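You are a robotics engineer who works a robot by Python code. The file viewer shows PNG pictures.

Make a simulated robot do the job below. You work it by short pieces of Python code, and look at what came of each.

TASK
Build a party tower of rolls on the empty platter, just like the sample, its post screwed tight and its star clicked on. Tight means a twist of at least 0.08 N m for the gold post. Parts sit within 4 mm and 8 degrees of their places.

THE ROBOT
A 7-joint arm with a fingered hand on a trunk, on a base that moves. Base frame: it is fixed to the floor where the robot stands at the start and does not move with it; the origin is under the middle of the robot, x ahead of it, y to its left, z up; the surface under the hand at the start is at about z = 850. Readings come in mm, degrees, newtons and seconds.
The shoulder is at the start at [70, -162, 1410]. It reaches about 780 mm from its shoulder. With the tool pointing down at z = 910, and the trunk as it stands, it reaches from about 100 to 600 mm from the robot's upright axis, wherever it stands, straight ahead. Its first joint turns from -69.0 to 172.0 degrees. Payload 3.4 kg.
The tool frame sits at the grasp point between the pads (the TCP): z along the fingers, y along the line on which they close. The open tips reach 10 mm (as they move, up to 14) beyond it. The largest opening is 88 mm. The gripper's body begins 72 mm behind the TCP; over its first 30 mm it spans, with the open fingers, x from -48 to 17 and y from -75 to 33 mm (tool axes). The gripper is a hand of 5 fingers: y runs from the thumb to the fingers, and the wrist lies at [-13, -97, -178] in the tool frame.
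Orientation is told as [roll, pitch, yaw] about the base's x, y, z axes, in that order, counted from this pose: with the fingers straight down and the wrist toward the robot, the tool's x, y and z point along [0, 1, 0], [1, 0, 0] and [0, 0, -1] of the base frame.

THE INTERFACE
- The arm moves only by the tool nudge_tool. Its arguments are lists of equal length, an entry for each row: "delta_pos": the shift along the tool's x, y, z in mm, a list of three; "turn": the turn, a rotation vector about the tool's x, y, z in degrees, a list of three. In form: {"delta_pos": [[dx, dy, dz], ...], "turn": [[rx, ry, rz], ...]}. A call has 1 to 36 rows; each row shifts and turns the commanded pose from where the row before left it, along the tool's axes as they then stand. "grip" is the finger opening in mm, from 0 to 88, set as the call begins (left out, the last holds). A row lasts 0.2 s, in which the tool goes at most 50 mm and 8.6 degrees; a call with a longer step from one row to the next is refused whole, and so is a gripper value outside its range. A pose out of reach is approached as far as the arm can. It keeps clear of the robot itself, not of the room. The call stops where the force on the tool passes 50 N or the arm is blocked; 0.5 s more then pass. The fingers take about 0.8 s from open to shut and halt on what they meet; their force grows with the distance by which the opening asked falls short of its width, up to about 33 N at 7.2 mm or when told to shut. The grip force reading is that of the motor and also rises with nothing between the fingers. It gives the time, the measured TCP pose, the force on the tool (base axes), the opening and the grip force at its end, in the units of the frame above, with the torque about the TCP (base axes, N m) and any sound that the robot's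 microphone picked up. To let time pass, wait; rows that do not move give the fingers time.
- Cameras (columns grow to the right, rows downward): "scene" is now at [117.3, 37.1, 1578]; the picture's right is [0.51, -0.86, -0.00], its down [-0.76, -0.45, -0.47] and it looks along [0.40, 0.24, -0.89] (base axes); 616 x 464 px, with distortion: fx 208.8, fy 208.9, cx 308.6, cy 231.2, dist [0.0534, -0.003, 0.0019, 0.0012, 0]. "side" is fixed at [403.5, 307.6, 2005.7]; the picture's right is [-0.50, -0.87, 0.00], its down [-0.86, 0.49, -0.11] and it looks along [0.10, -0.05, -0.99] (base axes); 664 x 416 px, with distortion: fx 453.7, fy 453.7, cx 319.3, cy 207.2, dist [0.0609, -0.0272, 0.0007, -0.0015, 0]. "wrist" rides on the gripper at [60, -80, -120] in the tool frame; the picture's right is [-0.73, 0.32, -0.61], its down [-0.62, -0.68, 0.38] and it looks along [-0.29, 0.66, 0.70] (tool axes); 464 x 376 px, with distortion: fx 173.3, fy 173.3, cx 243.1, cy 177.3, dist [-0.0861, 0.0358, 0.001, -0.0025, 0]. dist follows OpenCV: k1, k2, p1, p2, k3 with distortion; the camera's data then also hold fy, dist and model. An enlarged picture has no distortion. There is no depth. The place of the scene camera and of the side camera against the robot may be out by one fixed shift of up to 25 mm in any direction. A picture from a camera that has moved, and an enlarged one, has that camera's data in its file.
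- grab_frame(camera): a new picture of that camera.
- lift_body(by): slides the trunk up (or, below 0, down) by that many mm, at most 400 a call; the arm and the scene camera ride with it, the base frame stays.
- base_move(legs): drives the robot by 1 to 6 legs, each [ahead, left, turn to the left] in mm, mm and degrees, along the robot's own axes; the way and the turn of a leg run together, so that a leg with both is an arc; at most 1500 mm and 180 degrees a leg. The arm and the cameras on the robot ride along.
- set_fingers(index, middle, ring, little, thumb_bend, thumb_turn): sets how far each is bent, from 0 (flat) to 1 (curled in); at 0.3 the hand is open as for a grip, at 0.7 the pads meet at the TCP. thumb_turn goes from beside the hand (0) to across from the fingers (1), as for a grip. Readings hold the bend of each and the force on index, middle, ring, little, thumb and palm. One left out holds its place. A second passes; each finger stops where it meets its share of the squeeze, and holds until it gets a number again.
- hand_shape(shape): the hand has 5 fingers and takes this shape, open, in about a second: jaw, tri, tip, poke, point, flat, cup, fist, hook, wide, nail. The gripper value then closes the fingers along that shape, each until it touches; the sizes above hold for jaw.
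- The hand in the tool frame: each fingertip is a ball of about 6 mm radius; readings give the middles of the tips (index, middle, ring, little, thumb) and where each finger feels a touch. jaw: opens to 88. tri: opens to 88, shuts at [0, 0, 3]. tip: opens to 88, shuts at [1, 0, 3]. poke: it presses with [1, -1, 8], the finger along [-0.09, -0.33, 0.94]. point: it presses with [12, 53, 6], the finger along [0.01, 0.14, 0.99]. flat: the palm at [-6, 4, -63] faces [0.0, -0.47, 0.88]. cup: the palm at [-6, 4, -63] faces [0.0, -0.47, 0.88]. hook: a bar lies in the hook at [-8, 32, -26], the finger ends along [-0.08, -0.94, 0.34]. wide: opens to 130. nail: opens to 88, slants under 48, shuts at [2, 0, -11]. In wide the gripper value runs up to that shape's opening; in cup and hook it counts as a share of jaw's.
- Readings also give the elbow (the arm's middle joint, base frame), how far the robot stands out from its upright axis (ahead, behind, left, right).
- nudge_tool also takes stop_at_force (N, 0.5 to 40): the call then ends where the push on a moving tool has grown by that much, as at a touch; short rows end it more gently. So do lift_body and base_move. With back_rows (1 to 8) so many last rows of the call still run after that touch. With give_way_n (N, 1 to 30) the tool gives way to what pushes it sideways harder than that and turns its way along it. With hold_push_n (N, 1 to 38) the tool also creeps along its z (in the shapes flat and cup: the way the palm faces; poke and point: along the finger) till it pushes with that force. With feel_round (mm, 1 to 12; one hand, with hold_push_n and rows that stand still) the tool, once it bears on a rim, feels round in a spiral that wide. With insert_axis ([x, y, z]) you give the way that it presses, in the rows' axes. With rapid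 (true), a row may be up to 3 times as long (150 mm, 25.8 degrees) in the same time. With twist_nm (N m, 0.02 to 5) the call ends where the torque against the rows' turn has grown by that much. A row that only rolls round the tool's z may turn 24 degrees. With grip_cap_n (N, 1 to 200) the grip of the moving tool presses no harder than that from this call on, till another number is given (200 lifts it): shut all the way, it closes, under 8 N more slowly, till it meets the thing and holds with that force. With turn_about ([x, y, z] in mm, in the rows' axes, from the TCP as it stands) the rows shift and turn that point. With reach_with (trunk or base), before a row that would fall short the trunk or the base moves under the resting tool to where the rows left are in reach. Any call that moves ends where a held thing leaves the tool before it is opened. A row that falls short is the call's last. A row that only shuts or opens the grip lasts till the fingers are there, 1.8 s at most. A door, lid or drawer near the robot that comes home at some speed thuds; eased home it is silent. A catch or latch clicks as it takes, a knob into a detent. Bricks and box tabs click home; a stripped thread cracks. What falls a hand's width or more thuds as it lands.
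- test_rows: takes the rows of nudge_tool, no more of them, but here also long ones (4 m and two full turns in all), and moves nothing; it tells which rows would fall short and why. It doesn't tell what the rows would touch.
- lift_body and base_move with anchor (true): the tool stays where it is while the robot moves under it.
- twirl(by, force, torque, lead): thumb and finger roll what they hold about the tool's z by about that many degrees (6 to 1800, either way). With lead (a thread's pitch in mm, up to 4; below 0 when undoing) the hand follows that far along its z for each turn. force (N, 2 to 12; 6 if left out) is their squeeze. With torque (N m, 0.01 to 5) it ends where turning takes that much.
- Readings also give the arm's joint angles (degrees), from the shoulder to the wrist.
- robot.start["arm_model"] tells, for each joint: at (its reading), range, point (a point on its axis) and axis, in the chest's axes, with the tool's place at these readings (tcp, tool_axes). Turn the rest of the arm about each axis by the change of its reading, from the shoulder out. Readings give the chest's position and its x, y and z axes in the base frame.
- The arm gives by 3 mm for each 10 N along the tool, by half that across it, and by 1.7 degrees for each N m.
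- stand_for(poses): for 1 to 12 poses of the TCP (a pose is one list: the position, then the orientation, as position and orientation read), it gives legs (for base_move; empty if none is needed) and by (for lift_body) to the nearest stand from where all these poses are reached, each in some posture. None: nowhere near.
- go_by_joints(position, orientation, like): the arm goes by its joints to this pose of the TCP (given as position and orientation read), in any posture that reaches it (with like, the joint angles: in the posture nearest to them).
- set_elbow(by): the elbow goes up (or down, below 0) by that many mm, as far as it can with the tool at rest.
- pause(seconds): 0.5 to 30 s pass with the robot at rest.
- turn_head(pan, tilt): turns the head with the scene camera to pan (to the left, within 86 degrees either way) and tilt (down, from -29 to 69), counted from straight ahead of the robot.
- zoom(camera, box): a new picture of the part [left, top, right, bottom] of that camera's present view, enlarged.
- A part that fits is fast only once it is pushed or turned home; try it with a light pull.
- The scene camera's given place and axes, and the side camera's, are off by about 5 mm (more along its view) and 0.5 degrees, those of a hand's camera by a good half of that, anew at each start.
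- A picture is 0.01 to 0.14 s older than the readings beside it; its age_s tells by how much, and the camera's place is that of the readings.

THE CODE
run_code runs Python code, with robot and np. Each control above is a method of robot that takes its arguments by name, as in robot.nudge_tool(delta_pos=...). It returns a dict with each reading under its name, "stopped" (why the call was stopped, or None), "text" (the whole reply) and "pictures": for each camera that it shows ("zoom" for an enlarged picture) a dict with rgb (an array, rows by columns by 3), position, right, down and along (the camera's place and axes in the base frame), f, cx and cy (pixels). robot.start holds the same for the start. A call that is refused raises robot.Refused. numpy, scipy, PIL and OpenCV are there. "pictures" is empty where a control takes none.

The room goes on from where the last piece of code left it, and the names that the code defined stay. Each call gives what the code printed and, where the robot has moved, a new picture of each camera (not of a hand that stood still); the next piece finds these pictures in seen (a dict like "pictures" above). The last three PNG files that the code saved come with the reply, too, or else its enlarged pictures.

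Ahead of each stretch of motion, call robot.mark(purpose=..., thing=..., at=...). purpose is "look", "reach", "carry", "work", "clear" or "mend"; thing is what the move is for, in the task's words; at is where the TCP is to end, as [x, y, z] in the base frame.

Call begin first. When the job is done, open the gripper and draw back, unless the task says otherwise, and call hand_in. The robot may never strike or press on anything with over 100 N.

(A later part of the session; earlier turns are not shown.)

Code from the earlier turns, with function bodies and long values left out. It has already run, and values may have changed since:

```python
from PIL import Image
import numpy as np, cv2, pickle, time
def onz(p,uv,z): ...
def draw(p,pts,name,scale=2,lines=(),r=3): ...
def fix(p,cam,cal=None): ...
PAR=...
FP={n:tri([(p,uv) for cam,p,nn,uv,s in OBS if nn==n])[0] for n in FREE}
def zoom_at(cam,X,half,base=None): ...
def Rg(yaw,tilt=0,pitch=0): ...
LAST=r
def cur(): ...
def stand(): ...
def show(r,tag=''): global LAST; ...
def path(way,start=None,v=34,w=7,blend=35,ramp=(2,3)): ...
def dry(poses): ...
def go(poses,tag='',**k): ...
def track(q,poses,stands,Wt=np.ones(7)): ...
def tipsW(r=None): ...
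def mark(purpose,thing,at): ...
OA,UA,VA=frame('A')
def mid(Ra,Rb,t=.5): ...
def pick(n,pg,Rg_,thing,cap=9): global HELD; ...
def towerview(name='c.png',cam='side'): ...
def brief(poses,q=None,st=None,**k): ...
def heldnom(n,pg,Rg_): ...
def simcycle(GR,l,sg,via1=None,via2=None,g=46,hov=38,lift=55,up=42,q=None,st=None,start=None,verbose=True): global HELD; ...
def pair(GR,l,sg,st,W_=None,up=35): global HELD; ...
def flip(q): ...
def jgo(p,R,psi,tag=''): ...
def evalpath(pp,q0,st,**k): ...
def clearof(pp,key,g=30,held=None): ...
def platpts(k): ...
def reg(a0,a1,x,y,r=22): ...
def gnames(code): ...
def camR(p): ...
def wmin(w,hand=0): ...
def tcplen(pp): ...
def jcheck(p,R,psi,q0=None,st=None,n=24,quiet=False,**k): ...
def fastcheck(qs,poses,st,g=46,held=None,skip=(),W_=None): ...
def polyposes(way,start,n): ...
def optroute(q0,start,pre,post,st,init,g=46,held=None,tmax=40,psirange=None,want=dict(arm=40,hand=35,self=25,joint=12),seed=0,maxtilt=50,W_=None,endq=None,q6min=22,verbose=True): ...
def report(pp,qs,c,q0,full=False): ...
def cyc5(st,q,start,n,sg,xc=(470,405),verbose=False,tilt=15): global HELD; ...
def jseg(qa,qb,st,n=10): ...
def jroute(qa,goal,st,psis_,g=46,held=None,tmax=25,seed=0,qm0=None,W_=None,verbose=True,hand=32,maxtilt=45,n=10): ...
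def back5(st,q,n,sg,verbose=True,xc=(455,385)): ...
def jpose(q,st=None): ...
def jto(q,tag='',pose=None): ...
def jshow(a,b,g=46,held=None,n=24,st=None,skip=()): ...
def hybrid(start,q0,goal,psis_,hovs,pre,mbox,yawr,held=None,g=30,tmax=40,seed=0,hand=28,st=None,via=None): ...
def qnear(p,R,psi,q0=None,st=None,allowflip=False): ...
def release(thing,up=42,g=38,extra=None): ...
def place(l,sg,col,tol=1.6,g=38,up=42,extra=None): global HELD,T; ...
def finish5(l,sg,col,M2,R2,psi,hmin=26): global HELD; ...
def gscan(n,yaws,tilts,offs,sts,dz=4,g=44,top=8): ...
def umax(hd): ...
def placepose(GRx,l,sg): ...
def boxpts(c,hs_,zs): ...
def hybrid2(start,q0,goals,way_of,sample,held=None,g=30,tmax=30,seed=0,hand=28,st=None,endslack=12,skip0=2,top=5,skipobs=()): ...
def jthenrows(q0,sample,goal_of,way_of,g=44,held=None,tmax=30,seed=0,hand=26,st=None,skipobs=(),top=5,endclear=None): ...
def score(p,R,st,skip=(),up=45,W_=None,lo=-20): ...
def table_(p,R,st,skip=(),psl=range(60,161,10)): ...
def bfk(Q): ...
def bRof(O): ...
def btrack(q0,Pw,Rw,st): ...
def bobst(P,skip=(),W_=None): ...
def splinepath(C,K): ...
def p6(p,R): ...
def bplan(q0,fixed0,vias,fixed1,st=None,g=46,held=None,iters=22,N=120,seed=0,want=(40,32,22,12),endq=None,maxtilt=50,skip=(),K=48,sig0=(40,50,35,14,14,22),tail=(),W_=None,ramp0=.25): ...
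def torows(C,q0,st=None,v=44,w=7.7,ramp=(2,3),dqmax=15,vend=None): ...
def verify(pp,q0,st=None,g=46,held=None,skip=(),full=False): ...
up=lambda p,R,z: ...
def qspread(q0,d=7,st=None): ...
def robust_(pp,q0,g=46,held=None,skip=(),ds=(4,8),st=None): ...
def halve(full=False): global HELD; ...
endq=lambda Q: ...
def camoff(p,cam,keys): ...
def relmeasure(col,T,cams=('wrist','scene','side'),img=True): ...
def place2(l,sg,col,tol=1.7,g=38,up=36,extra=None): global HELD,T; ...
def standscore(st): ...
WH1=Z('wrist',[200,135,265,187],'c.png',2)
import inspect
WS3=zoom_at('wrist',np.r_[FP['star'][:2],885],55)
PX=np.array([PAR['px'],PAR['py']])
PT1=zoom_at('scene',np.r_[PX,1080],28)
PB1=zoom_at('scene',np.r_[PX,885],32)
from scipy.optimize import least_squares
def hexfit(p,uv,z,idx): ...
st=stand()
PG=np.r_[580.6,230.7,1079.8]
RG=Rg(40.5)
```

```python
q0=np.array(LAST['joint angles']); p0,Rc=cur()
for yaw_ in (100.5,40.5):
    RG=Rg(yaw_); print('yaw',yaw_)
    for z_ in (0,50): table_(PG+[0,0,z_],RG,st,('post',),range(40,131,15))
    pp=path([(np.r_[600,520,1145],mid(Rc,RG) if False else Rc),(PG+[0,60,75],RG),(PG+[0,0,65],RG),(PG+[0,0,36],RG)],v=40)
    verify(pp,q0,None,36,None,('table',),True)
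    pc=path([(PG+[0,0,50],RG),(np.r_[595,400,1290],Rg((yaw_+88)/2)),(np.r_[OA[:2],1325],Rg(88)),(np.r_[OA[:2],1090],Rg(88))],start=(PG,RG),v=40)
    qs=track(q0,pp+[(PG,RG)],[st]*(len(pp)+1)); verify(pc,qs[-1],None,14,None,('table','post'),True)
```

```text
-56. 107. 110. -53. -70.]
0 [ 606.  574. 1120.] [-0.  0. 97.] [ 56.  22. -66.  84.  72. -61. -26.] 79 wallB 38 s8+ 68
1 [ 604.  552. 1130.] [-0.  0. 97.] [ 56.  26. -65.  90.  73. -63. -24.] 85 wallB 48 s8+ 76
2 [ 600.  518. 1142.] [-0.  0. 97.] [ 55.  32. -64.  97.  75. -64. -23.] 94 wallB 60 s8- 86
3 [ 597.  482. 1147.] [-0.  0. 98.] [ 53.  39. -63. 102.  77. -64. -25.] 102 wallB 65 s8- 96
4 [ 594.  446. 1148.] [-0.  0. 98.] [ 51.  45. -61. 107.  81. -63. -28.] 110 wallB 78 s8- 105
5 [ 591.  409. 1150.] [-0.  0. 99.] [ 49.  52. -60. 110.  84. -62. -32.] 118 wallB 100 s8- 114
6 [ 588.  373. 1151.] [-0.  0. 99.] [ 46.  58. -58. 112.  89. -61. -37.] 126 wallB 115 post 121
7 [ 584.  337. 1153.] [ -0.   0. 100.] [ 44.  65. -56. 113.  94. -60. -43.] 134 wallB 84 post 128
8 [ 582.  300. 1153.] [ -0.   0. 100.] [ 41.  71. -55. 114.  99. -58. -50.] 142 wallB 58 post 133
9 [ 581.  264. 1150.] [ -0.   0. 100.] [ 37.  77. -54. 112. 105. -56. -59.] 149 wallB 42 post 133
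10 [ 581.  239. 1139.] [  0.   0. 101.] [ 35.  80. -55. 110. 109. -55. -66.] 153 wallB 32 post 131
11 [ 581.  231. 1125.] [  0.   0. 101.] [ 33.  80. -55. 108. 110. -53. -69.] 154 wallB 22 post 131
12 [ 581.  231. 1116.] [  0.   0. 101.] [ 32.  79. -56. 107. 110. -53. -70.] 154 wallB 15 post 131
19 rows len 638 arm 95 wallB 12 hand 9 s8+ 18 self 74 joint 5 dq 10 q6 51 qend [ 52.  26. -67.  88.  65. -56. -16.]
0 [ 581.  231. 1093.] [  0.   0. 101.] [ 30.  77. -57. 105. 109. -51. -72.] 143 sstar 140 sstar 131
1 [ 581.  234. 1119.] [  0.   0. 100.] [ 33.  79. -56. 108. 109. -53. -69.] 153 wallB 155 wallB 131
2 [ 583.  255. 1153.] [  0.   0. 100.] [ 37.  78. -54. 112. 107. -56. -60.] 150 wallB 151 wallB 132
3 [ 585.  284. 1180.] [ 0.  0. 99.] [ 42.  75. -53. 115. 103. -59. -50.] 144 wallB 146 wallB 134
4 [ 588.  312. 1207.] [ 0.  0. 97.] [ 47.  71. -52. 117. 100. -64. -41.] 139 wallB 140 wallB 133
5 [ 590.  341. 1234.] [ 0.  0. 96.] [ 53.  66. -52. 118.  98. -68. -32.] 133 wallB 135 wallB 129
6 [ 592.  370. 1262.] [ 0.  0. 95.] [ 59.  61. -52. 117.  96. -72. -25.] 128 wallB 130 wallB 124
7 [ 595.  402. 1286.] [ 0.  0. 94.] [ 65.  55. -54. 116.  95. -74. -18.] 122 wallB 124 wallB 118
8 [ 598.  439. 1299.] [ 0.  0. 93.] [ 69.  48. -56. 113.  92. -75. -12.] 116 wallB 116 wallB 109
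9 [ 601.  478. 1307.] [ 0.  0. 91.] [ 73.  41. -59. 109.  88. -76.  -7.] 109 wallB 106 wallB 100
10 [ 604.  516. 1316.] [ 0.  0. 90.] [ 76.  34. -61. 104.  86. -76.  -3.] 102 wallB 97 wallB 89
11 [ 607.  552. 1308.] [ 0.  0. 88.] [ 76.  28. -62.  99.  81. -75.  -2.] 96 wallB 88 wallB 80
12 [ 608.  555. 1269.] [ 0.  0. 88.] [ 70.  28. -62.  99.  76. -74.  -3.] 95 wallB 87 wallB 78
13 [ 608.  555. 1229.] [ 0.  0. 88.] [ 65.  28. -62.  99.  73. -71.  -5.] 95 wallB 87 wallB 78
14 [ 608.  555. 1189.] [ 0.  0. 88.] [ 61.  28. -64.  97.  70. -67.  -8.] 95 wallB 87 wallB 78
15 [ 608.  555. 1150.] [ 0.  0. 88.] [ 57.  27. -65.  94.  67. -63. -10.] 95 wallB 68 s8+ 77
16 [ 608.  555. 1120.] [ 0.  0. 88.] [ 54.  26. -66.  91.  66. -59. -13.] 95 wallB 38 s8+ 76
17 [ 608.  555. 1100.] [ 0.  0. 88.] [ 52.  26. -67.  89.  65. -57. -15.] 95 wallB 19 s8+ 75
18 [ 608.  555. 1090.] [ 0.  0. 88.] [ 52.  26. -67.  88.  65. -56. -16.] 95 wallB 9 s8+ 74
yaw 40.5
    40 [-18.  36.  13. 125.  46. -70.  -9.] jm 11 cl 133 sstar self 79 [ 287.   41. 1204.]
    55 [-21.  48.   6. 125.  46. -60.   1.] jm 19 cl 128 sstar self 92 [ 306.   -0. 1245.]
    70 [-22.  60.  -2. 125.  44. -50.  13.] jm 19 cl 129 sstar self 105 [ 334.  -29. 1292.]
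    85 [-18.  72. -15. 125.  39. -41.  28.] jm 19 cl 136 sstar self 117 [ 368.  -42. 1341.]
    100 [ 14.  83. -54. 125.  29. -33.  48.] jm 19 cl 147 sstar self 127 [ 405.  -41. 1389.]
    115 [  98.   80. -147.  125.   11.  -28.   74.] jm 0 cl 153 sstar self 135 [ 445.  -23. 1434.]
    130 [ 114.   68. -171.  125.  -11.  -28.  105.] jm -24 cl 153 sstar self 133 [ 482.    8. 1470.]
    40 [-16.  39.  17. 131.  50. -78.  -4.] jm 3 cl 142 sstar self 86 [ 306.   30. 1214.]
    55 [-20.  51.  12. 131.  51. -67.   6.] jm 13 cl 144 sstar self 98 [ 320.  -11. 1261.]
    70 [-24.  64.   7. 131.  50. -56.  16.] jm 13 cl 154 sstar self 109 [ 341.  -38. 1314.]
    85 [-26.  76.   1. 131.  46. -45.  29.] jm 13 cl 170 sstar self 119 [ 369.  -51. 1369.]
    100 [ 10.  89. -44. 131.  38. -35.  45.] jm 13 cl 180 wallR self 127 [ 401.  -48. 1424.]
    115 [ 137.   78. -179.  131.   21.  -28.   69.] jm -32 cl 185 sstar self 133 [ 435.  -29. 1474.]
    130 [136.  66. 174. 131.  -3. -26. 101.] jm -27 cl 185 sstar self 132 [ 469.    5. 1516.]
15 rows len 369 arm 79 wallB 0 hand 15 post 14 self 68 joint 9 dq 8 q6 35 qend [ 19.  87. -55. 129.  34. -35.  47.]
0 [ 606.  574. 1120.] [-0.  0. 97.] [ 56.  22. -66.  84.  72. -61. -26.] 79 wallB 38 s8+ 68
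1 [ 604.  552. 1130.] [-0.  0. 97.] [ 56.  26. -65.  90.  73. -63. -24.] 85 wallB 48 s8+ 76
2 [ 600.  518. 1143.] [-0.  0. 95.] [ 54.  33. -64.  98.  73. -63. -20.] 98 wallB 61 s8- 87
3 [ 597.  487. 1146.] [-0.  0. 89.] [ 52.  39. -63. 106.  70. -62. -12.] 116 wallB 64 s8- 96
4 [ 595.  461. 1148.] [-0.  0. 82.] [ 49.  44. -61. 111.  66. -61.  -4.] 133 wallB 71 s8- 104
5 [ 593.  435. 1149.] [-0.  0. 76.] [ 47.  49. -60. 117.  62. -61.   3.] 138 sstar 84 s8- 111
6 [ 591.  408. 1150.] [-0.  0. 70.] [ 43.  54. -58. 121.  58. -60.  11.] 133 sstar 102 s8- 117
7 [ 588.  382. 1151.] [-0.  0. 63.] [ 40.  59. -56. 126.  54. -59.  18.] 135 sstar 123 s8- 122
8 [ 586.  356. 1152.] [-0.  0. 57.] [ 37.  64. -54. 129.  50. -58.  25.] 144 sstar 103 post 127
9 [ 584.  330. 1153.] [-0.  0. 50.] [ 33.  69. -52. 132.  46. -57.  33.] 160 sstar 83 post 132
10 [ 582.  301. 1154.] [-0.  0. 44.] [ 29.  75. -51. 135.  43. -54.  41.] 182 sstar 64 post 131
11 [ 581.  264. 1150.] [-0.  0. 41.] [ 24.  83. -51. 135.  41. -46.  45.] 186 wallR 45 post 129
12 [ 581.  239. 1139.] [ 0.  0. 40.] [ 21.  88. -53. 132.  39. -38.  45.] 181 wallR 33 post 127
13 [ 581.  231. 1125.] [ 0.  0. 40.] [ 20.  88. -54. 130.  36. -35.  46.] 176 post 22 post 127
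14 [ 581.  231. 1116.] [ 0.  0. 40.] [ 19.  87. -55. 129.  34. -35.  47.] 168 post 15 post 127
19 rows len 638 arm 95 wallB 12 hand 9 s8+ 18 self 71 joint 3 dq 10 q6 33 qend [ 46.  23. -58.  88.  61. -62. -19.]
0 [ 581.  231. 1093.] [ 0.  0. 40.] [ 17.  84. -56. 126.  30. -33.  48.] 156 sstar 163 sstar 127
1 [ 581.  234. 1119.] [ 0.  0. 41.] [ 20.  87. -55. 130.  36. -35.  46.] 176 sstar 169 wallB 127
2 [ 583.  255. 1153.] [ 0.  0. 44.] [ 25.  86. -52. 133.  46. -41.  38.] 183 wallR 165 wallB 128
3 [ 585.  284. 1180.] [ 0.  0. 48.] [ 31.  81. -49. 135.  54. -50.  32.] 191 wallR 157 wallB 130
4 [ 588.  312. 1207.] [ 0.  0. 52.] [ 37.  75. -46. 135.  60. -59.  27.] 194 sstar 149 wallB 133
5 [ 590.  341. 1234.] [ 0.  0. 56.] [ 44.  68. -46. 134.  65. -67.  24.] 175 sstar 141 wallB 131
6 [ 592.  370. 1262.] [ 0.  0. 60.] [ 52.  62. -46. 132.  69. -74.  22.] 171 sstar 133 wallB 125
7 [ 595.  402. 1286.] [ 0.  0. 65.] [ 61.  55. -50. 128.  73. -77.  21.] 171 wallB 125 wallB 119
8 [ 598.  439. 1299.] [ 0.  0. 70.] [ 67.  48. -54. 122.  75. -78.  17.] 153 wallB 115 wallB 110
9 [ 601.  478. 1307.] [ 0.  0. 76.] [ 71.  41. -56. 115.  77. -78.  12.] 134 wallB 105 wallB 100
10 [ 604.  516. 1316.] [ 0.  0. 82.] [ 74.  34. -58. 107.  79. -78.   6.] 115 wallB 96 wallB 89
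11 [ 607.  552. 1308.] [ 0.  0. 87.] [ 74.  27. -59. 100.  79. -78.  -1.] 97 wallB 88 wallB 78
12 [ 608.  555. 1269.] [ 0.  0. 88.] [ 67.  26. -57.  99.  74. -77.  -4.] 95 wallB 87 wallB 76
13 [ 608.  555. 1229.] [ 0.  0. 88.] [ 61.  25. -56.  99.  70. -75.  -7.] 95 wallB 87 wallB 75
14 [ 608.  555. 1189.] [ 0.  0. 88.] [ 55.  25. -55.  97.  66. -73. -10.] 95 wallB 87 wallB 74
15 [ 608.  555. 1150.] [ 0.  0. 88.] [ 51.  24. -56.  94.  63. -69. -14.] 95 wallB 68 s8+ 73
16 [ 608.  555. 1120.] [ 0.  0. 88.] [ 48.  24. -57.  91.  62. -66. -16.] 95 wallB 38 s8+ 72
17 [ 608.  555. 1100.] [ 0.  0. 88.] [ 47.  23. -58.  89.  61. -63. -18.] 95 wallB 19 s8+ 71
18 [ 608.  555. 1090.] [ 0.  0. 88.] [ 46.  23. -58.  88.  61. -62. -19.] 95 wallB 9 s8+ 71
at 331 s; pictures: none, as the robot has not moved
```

```python
RG=Rg(100.5)
mark('reach','gold post',PG)
r=show(robot.hand_shape(shape='tip'),'tip'); print(r['fingertips'] if 'fingertips' in r else r['text'])
pp=path([(np.r_[600,510,1138],Rc),(PG+[0,70,62],RG),(PG+[0,0,55],RG),(PG+[0,0,32],RG)],v=44,blend=30)
verify(pp,np.array(LAST['joint angles']),None,36,None,('table',))
if dry(pp):
    r=go(pp,'to post',grip=34); print(r['text'])
```

```text
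tip t 332.1 p [607.4, 585.4, 1114.8] o [-0.4, 0.5, 97.1] F [-0.3, 0.4, -0.3] gap 76.3 gf 0.0 ff [0.0, 0.1, 0.0, 0.0, 0.0, 0.0] | q [56.2, 19.5, -66.7, 81.4, 71.8, -60.8, -26.1] psi 66.0 stand [ 148.7  357.8   20.5 1446.8]  
[[0.7, 50.2, 1.6], [-6.6, -2.6, -36.5], [-21.1, -6.4, -47.1], [-29.2, -6.6, -52.0], [0.3, -48.7, 1.4]]
12 rows len 360 arm 79 wallB 0 hand 12 post 11 self 69 joint 18 dq 9 q6 52 qend [ 32.  78. -56. 107. 110. -52. -70.]
every row is in reach
to post t 335.8 p [581.5, 230.5, 1112.8] o [-0.3, -0.1, 100.4] F [-0.5, -0.4, 0.2] gap 33.6 gf 0.1 ff [0.1, 0.0, 0.0, 0.0, 0.0, 0.1] | q [31.6, 78.4, -55.4, 107.7, 108.9, -51.9, -69.1] psi 90.0 stand [ 147.8  355.3   20.5 1447.1]  
   extra {"joints allow a turn about the tool's z of": [30.0, -160.0]}
clock: 335.8
position: [581.5, 230.5, 1112.8]
orientation: [-0.3, -0.1, 100.4]
contact_force: [-0.5, -0.4, 0.2]
torque: [0.0, 0.01, 0.02]
finger_gap: 33.6
gripper_force: 0.1
shape: tip
bend: [0.53, 0.93, 0.95, 0.96, 0.54, 1.0]
finger forces: [0.1, 0.0, 0.0, 0.0, 0.0, 0.1]
fingertips: [[0.4, 22.6, 3.6], [-7.2, -3.1, -40.3], [-20.8, -5.7, -45.9], [-31.5, -6.8, -51.4], [-0.2, -23.7, 2.2]]
joint angles: [31.6, 78.4, -55.4, 107.7, 108.9, -51.9, -69.1]
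elbow: [424.8, -25.6, 1383.6]
joints allow a turn about the tool's z of: [30.0, -160.0]
trunk travel left (down, up): [-934.0, 6.0]
robot x, y, heading: [150.4, 353.8, 20.6]
stands out: [417.0, 261.0, 261.0, 529.0]
chest position: [147.8, 355.3, 1447.1]
chest axes: [[0.9369, 0.3496, -0.0002], [-0.3496, 0.9369, 0.0023], [0.0009, -0.0021, 1.0]]
head pan, tilt: [30.4, 62.3]
at 336 s; pictures: scene, wrist, side
```

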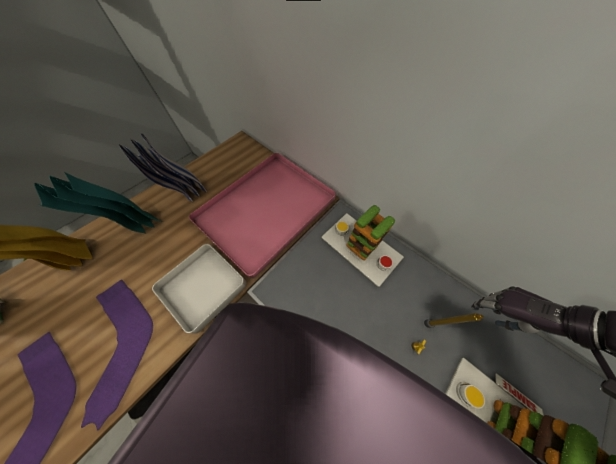

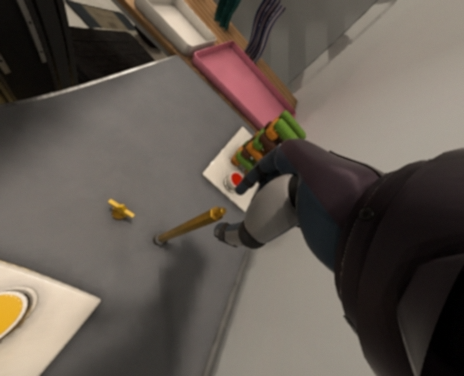

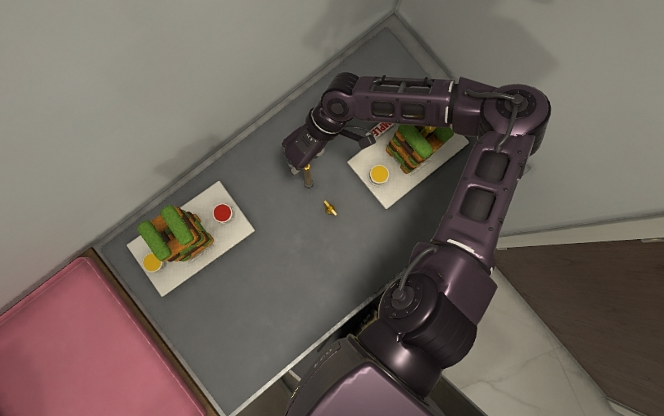

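```python
HEXL=207.3; HR=8.08
def postlines(S,ax,hd,stud=0):
    """S: shoulder centre, ax: unit axis up, hd: corner heading"""
    ax=np.array(ax,float)/np.linalg.norm(ax); e1=np.array([1.,0,0]); e1-=ax*(e1@ax); e1/=np.linalg.norm(e1); e2=np.cross(ax,e1)
    ring=lambda c,r,an:np.array([c+r*(np.cos(np.radians(a))*e1+np.sin(np.radians(a))*e2) for a in an])
    top=ring(S,HR,hd+60*np.arange(7)); bot=top-ax*HEXL; L=[top,bot]+[np.linspace(a,b,8) for a,b in zip(top[:6],bot[:6])]+[ring(S+ax*12.7,3,range(0,361,20))]
    if stud: L.append(ring(S-ax*(HEXL+stud),3,range(0,361,20)))
    return L
S0=np.r_[580.56,230.69,1084.8]; AX0=S0-np.r_[582.05,230.02,877.5]
PW=zoom_at('wrist',S0+[0,0,8],32); PS=zoom_at('side',S0-[0,0,60],45); PC=zoom_at('scene',S0+[0,0,15],40); PW2=zoom_at('wrist',np.r_[S0[:2],877],40)
for p,cam,nm_,sc_ in((PW,'wrist','a.png',2),(PS,'side','b.png',1.5),(PC,'scene','c.png',1.5)): draw(fix(p,cam),tipsW(),nm_,sc_,postlines(S0,AX0,10.5))
WS4=zoom_at('wrist',np.r_[FP['star'][:2],885],40); SS4=zoom_at('side',np.r_[FP['star'][:2],885],40)
```

```text
at 336 s; pictures: a.png, b.png, c.png
```

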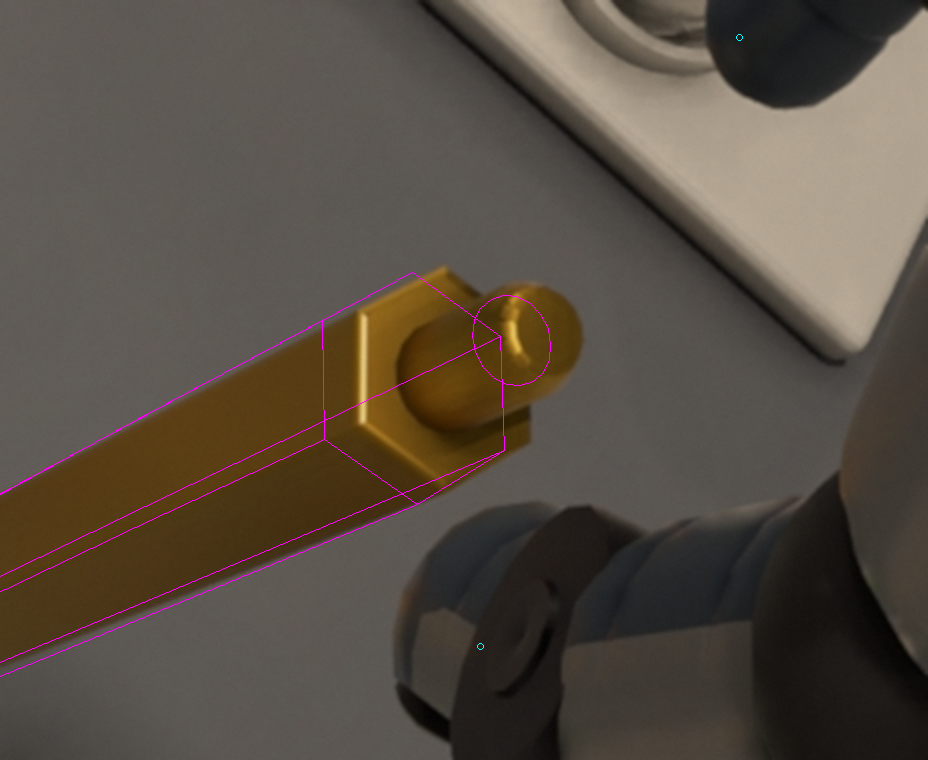

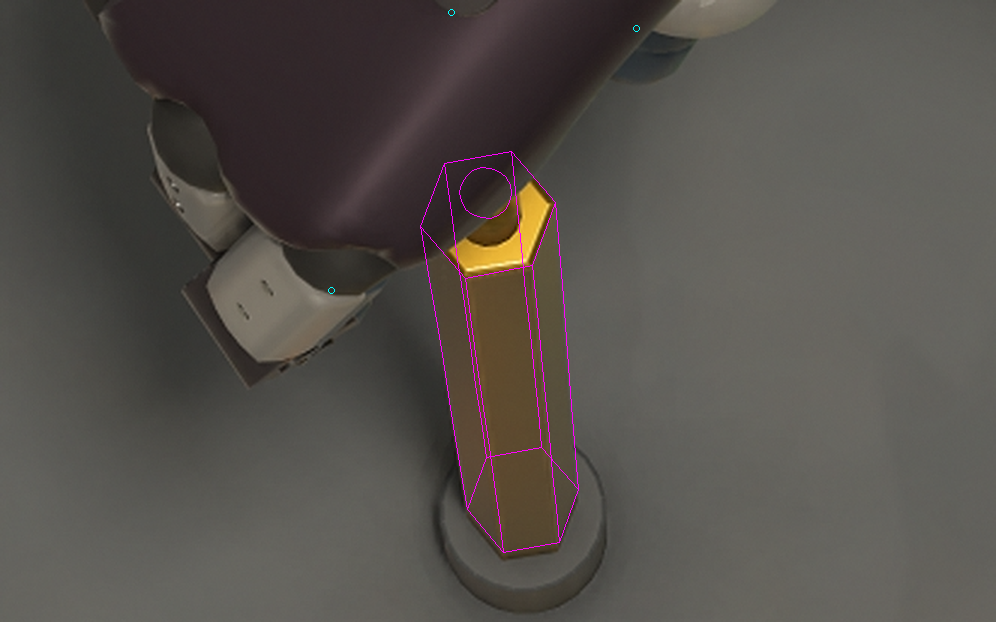

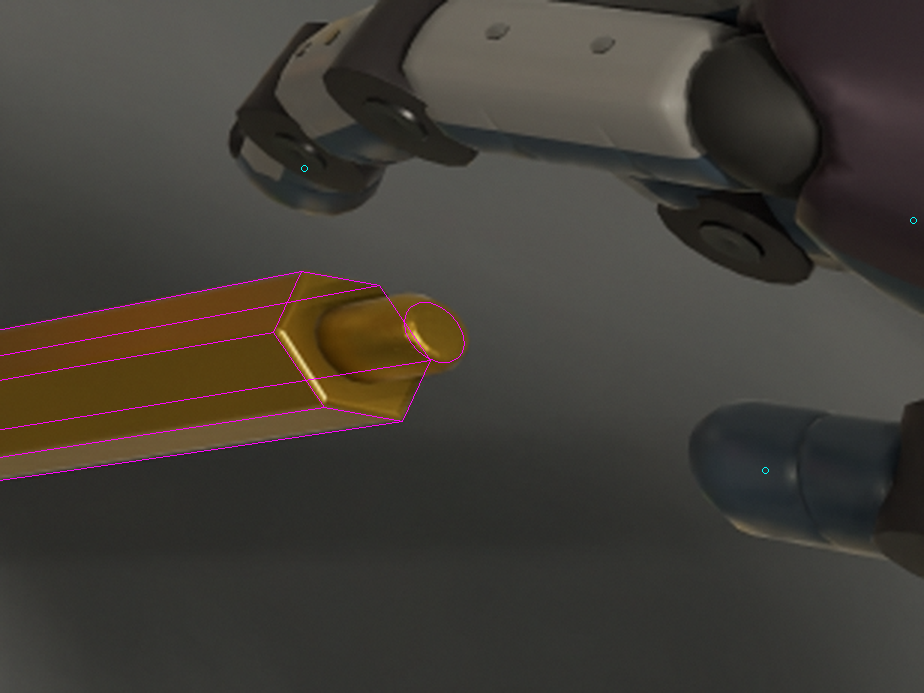

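```python
p0,Rc=cur(); PG=np.r_[581.0,231.3,1080.0]
mark('reach','gold post',PG)
pp=path([(PG+[0,0,18],RG),(PG,RG)],v=9,blend=6,ramp=(0,1))
r=go(pp,'down',stop_at_force=4)
PW=zoom_at('wrist',S0+[0,0,-3],30); PS=zoom_at('side',S0-[0,0,60],45); PC=zoom_at('scene',S0+[0,0,-3],40)
for p,cam,nm_,sc_ in((PW,'wrist','a.png',2),(PS,'side','b.png',1.5),(PC,'scene','c.png',1.5)): draw(fix(p,cam),tipsW(),nm_,sc_,postlines(S0,AX0,10.5))
print(r['fingertips'])
```

```text
down t 337.7 p [580.0, 230.0, 1078.1] o [0.0, 0.1, 100.3] F [-0.3, -1.2, -0.5] gap 33.6 gf 0.0 ff [0.0, 0.0, 0.1, 0.0, 0.1, 0.0] | q [29.1, 75.0, -56.8, 103.4, 107.6, -50.0, -72.2] psi 91.0 stand [ 147.8  355.3   20.5 1447.1]  
   extra {"joints allow a turn about the tool's z of": [30.0, -170.0]}
[[0.4, 22.6, 3.6], [-7.2, -3.1, -40.3], [-20.8, -5.7, -45.9], [-31.5, -6.8, -51.4], [-0.2, -23.7, 2.2]]
at 338 s; pictures: scene, wrist, side, a.png, b.png, c.png
```

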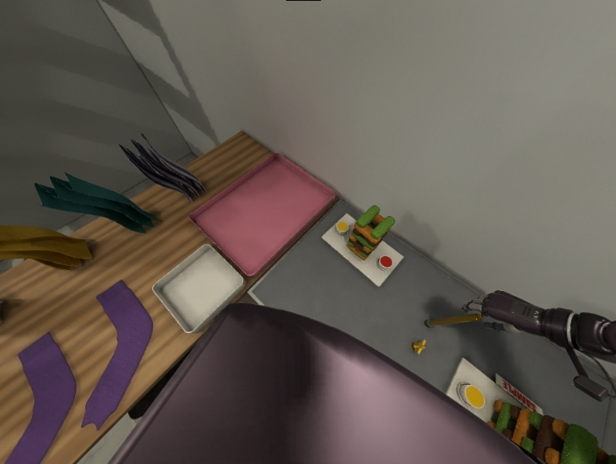

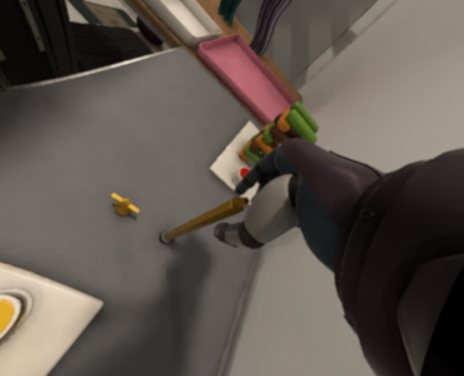

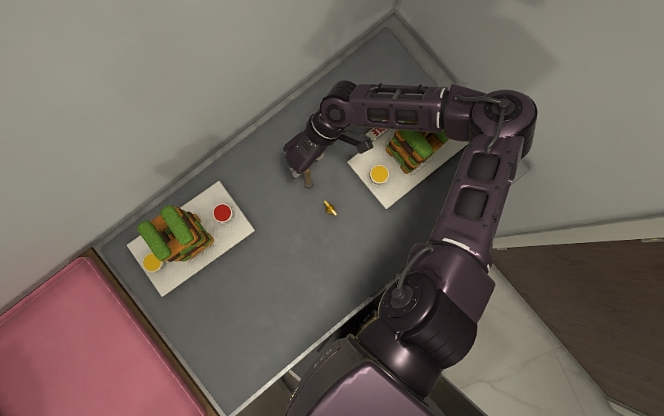

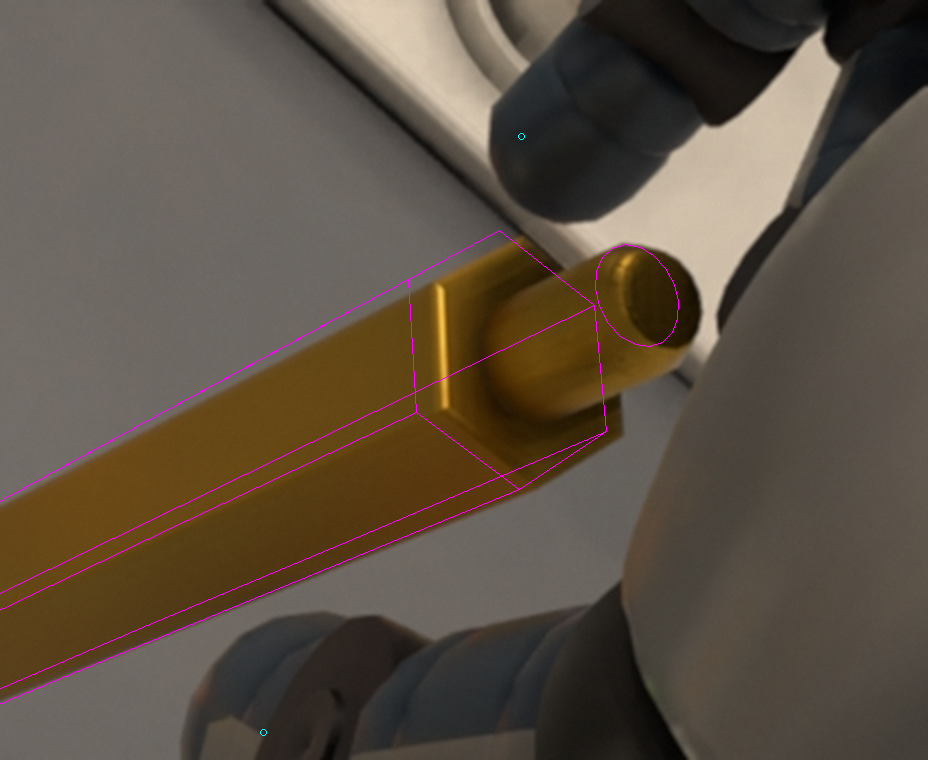

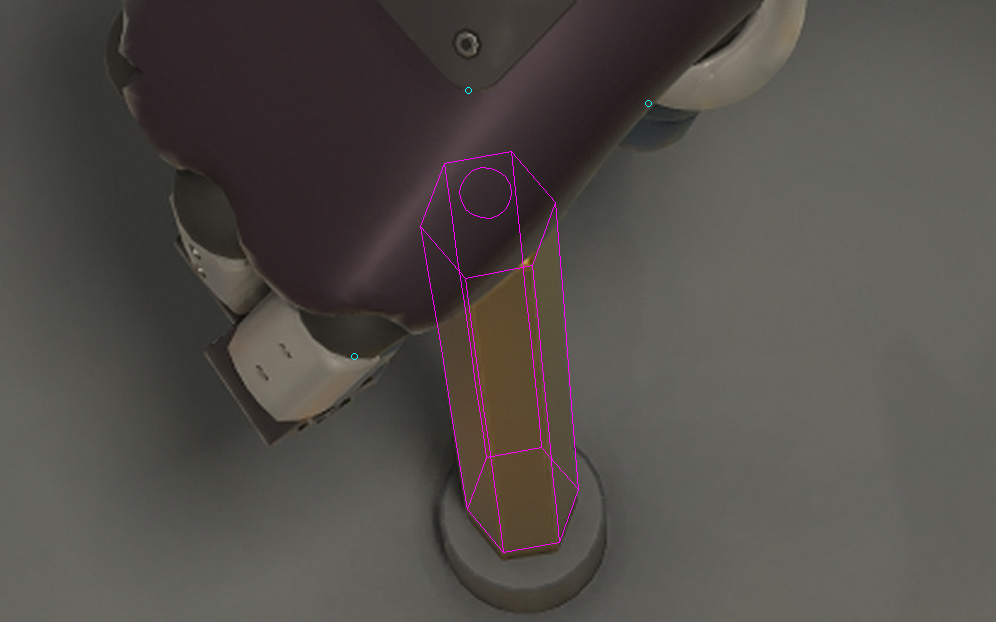

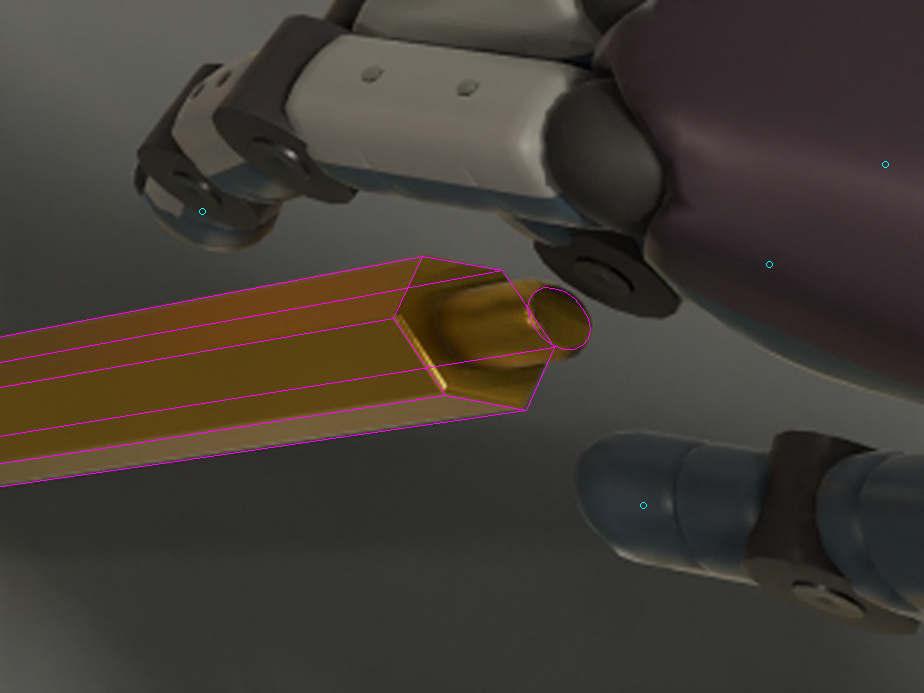

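```python
r=show(robot.nudge_tool(delta_pos=[[-1.0,0.7,0],[0,0,0],[0,0,0],[0,0,0],[0,0,0],[0,0,0]],turn=[[0,0,0]]*6,grip=0,grip_cap_n=12),'close'); print(r['fingertips'],r['torque'])
PW=zoom_at('wrist',S0+[0,0,-3],30); PS=zoom_at('side',S0-[0,0,60],45); PC=zoom_at('scene',S0+[0,0,-3],40)
for p,cam,nm_,sc_ in((PW,'wrist','a.png',2),(PS,'side','b.png',1.5),(PC,'scene','c.png',1.5)): draw(fix(p,cam),tipsW(),nm_,sc_,postlines(S0,AX0,10.5))
PWb=zoom_at('wrist',np.r_[S0[:2],877],30)
```

```text
close t 339.4 p [582.1, 232.0, 1079.0] o [0.1, 0.2, 100.3] F [-0.2, 0.0, 0.6] gap 11.2 gf 5.3 ff [3.9, 0.0, 0.0, 0.0, 3.9, 0.0] | q [29.3, 74.8, -56.7, 103.3, 107.4, -50.2, -71.9] psi 90.0 stand [ 147.9  355.3   20.5 1447.1]  
   extra {'mean force': [-0.17, 0.09, 0.22], 'touch': [[2.6, 5.4, 3.2], None, None, None, [3.0, -9.8, 2.5]], "joints allow a turn about the tool's z of": [30.0, -160.0]}
[[0.5, 7.7, 2.7], [-6.5, -3.1, -44.0], [-20.1, -5.6, -50.5], [-30.4, -5.9, -55.0], [0.7, -13.5, 1.7]] [0.04, 0.03, 0.02]
at 339 s; pictures: scene, wrist, side, a.png, b.png, c.png
```

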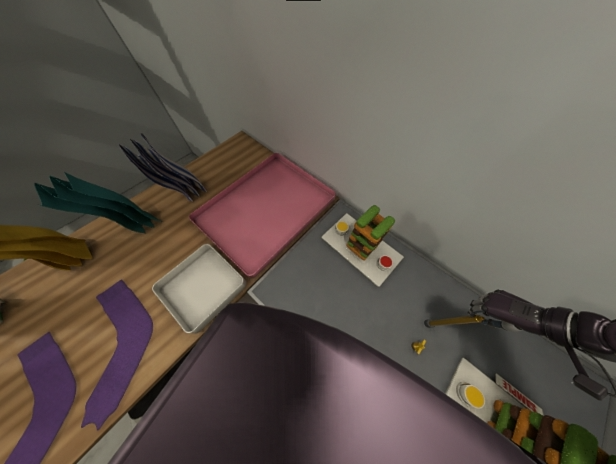

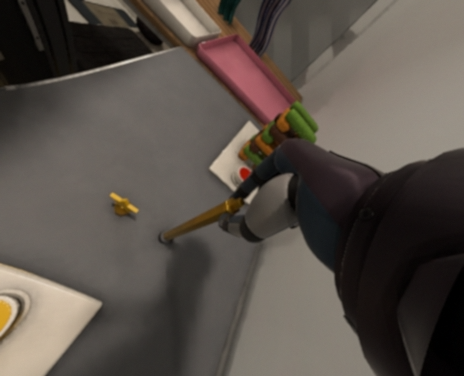

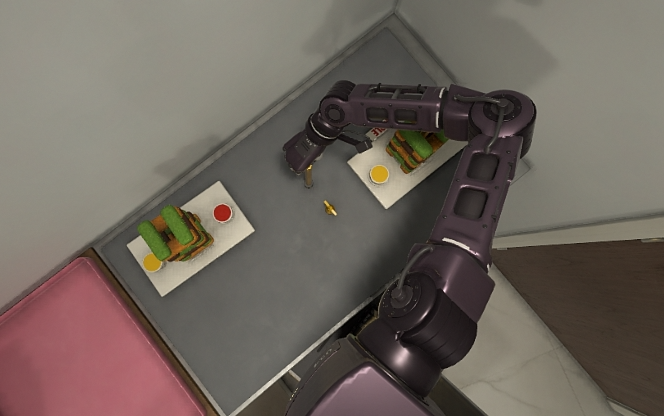

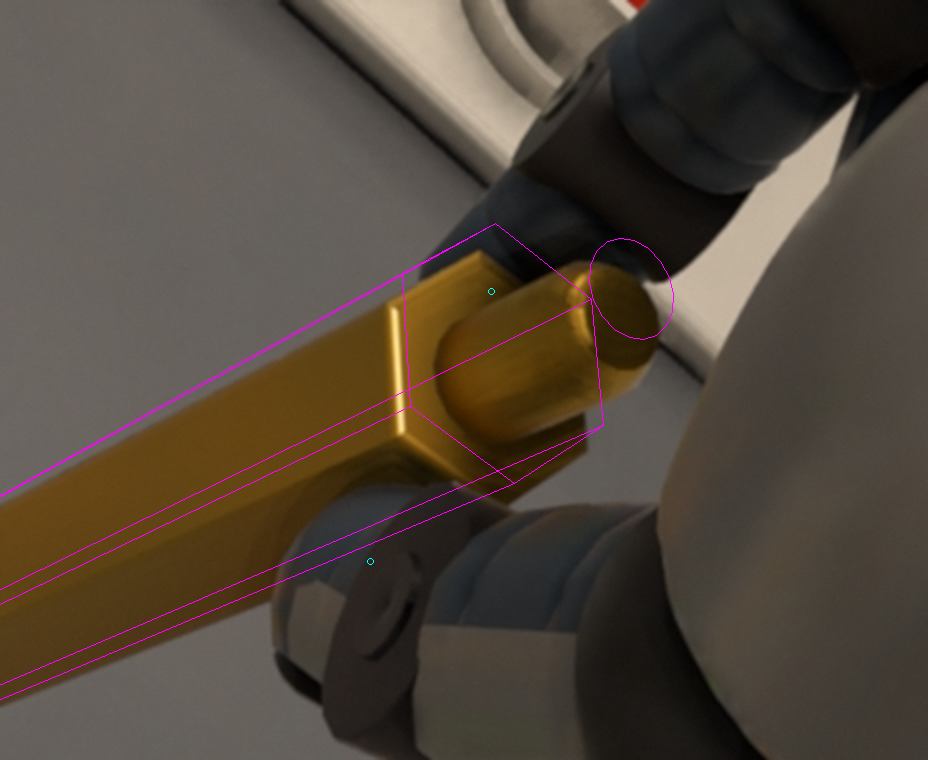

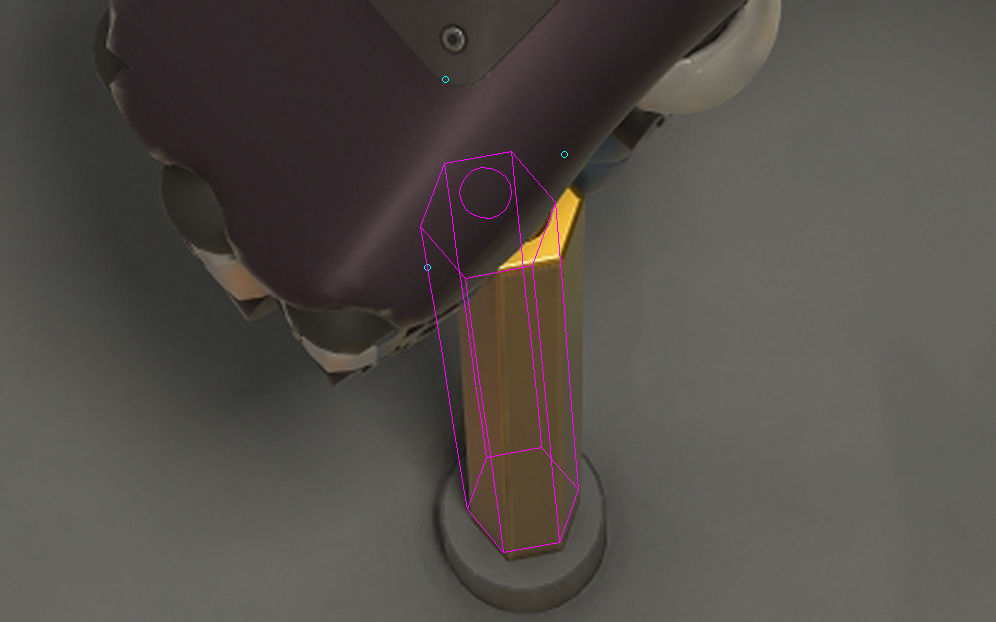

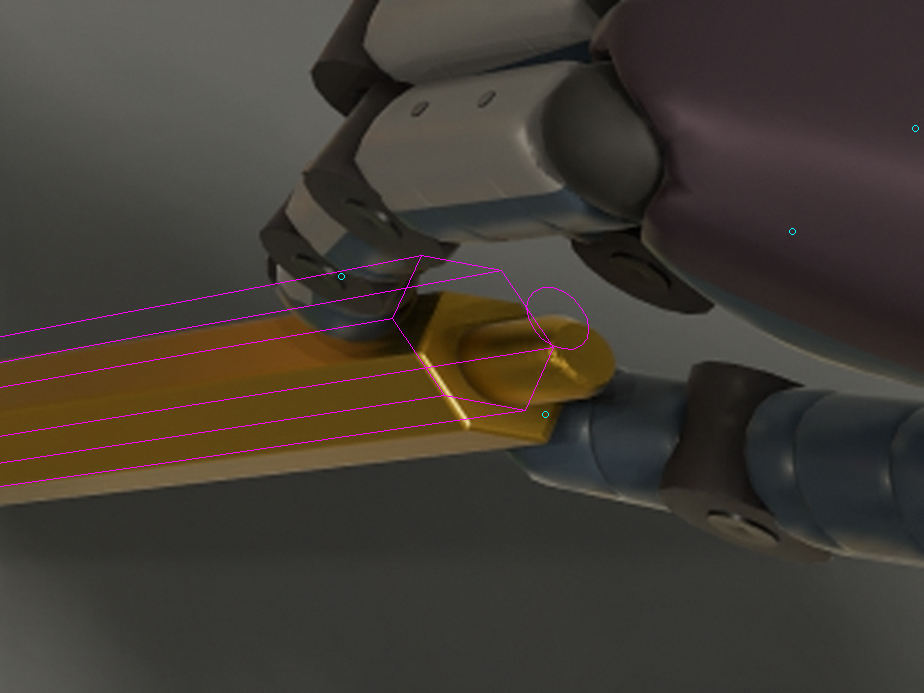

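```python
p0,Rc=cur()
xw=hexfit(fix(PW,'wrist'),np.array([(479,251),(396,307),(402,432),(587,450)])/2,1084.8,[0,1,2,4]); print('tool',Rc.T@(np.r_[xw[:2],1084.8]-p0))
xs=hexfit(fix(PS,'side'),np.array([(500,269),(561,259),(583,197)])/1.5,1084.8,[0,1,2]); print('tool',Rc.T@(np.r_[xs[:2],1084.8]-p0))
xc=hexfit(fix(PC,'scene'),np.array([(441,293),(419,354),(469,428),(546,442)])/1.5,1084.8,[0,1,2,3]); print('tool',Rc.T@(np.r_[xc[:2],1084.8]-p0))
r=robot.grab_frame(camera='wrist'); print(r['text'])
```

```text
centre [580.91 228.65] R 7.687352356957519 AF 13.314884857934782 corner heading 11.49504870168849 rms 0.1872926373095721
tool [ 1.78 -3.1  -5.79]
centre [579.13 227.16] R 7.544677022753184 AF 13.067763930106006 corner heading 11.04375743924652 rms 0.15855437303120418
tool [ 3.8  -4.25 -5.78]
centre [579.21 227.45] R 7.727215458395486 AF 13.383929774972614 corner heading 11.904453324387305 rms 0.15043886591050457
tool [ 3.66 -3.98 -5.78]
taken
at 339 s; pictures: none, as the robot has not moved
```

```python
r=show(robot.pause(seconds=0.6),'pause'); print(r['fingertips'],r['torque'])
```

```text
pause t 340.0 p [582.2, 232.1, 1079.0] o [0.0, 0.1, 100.3] F [0.2, -0.4, 0.6] gap 11.2 gf 5.8 ff [3.9, 0.0, 0.0, 0.0, 3.8, 0.1] | q [29.3, 74.8, -56.7, 103.3, 107.4, -50.2, -72.0] psi 90.0 stand [ 147.9  355.3   20.5 1447.1]  
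   extra {'mean force': [-0.01, 0.2, -0.24], 'touch': [[2.9, 5.0, 2.6], None, None, None, [3.6, -10.2, 2.0]]}
[[0.5, 7.7, 2.7], [-6.5, -2.6, -46.1], [-20.8, -5.9, -53.2], [-30.6, -5.8, -58.1], [0.7, -13.5, 1.7]] [-0.02, 0.0, 0.05]
at 340 s; pictures: scene, wrist, side
```

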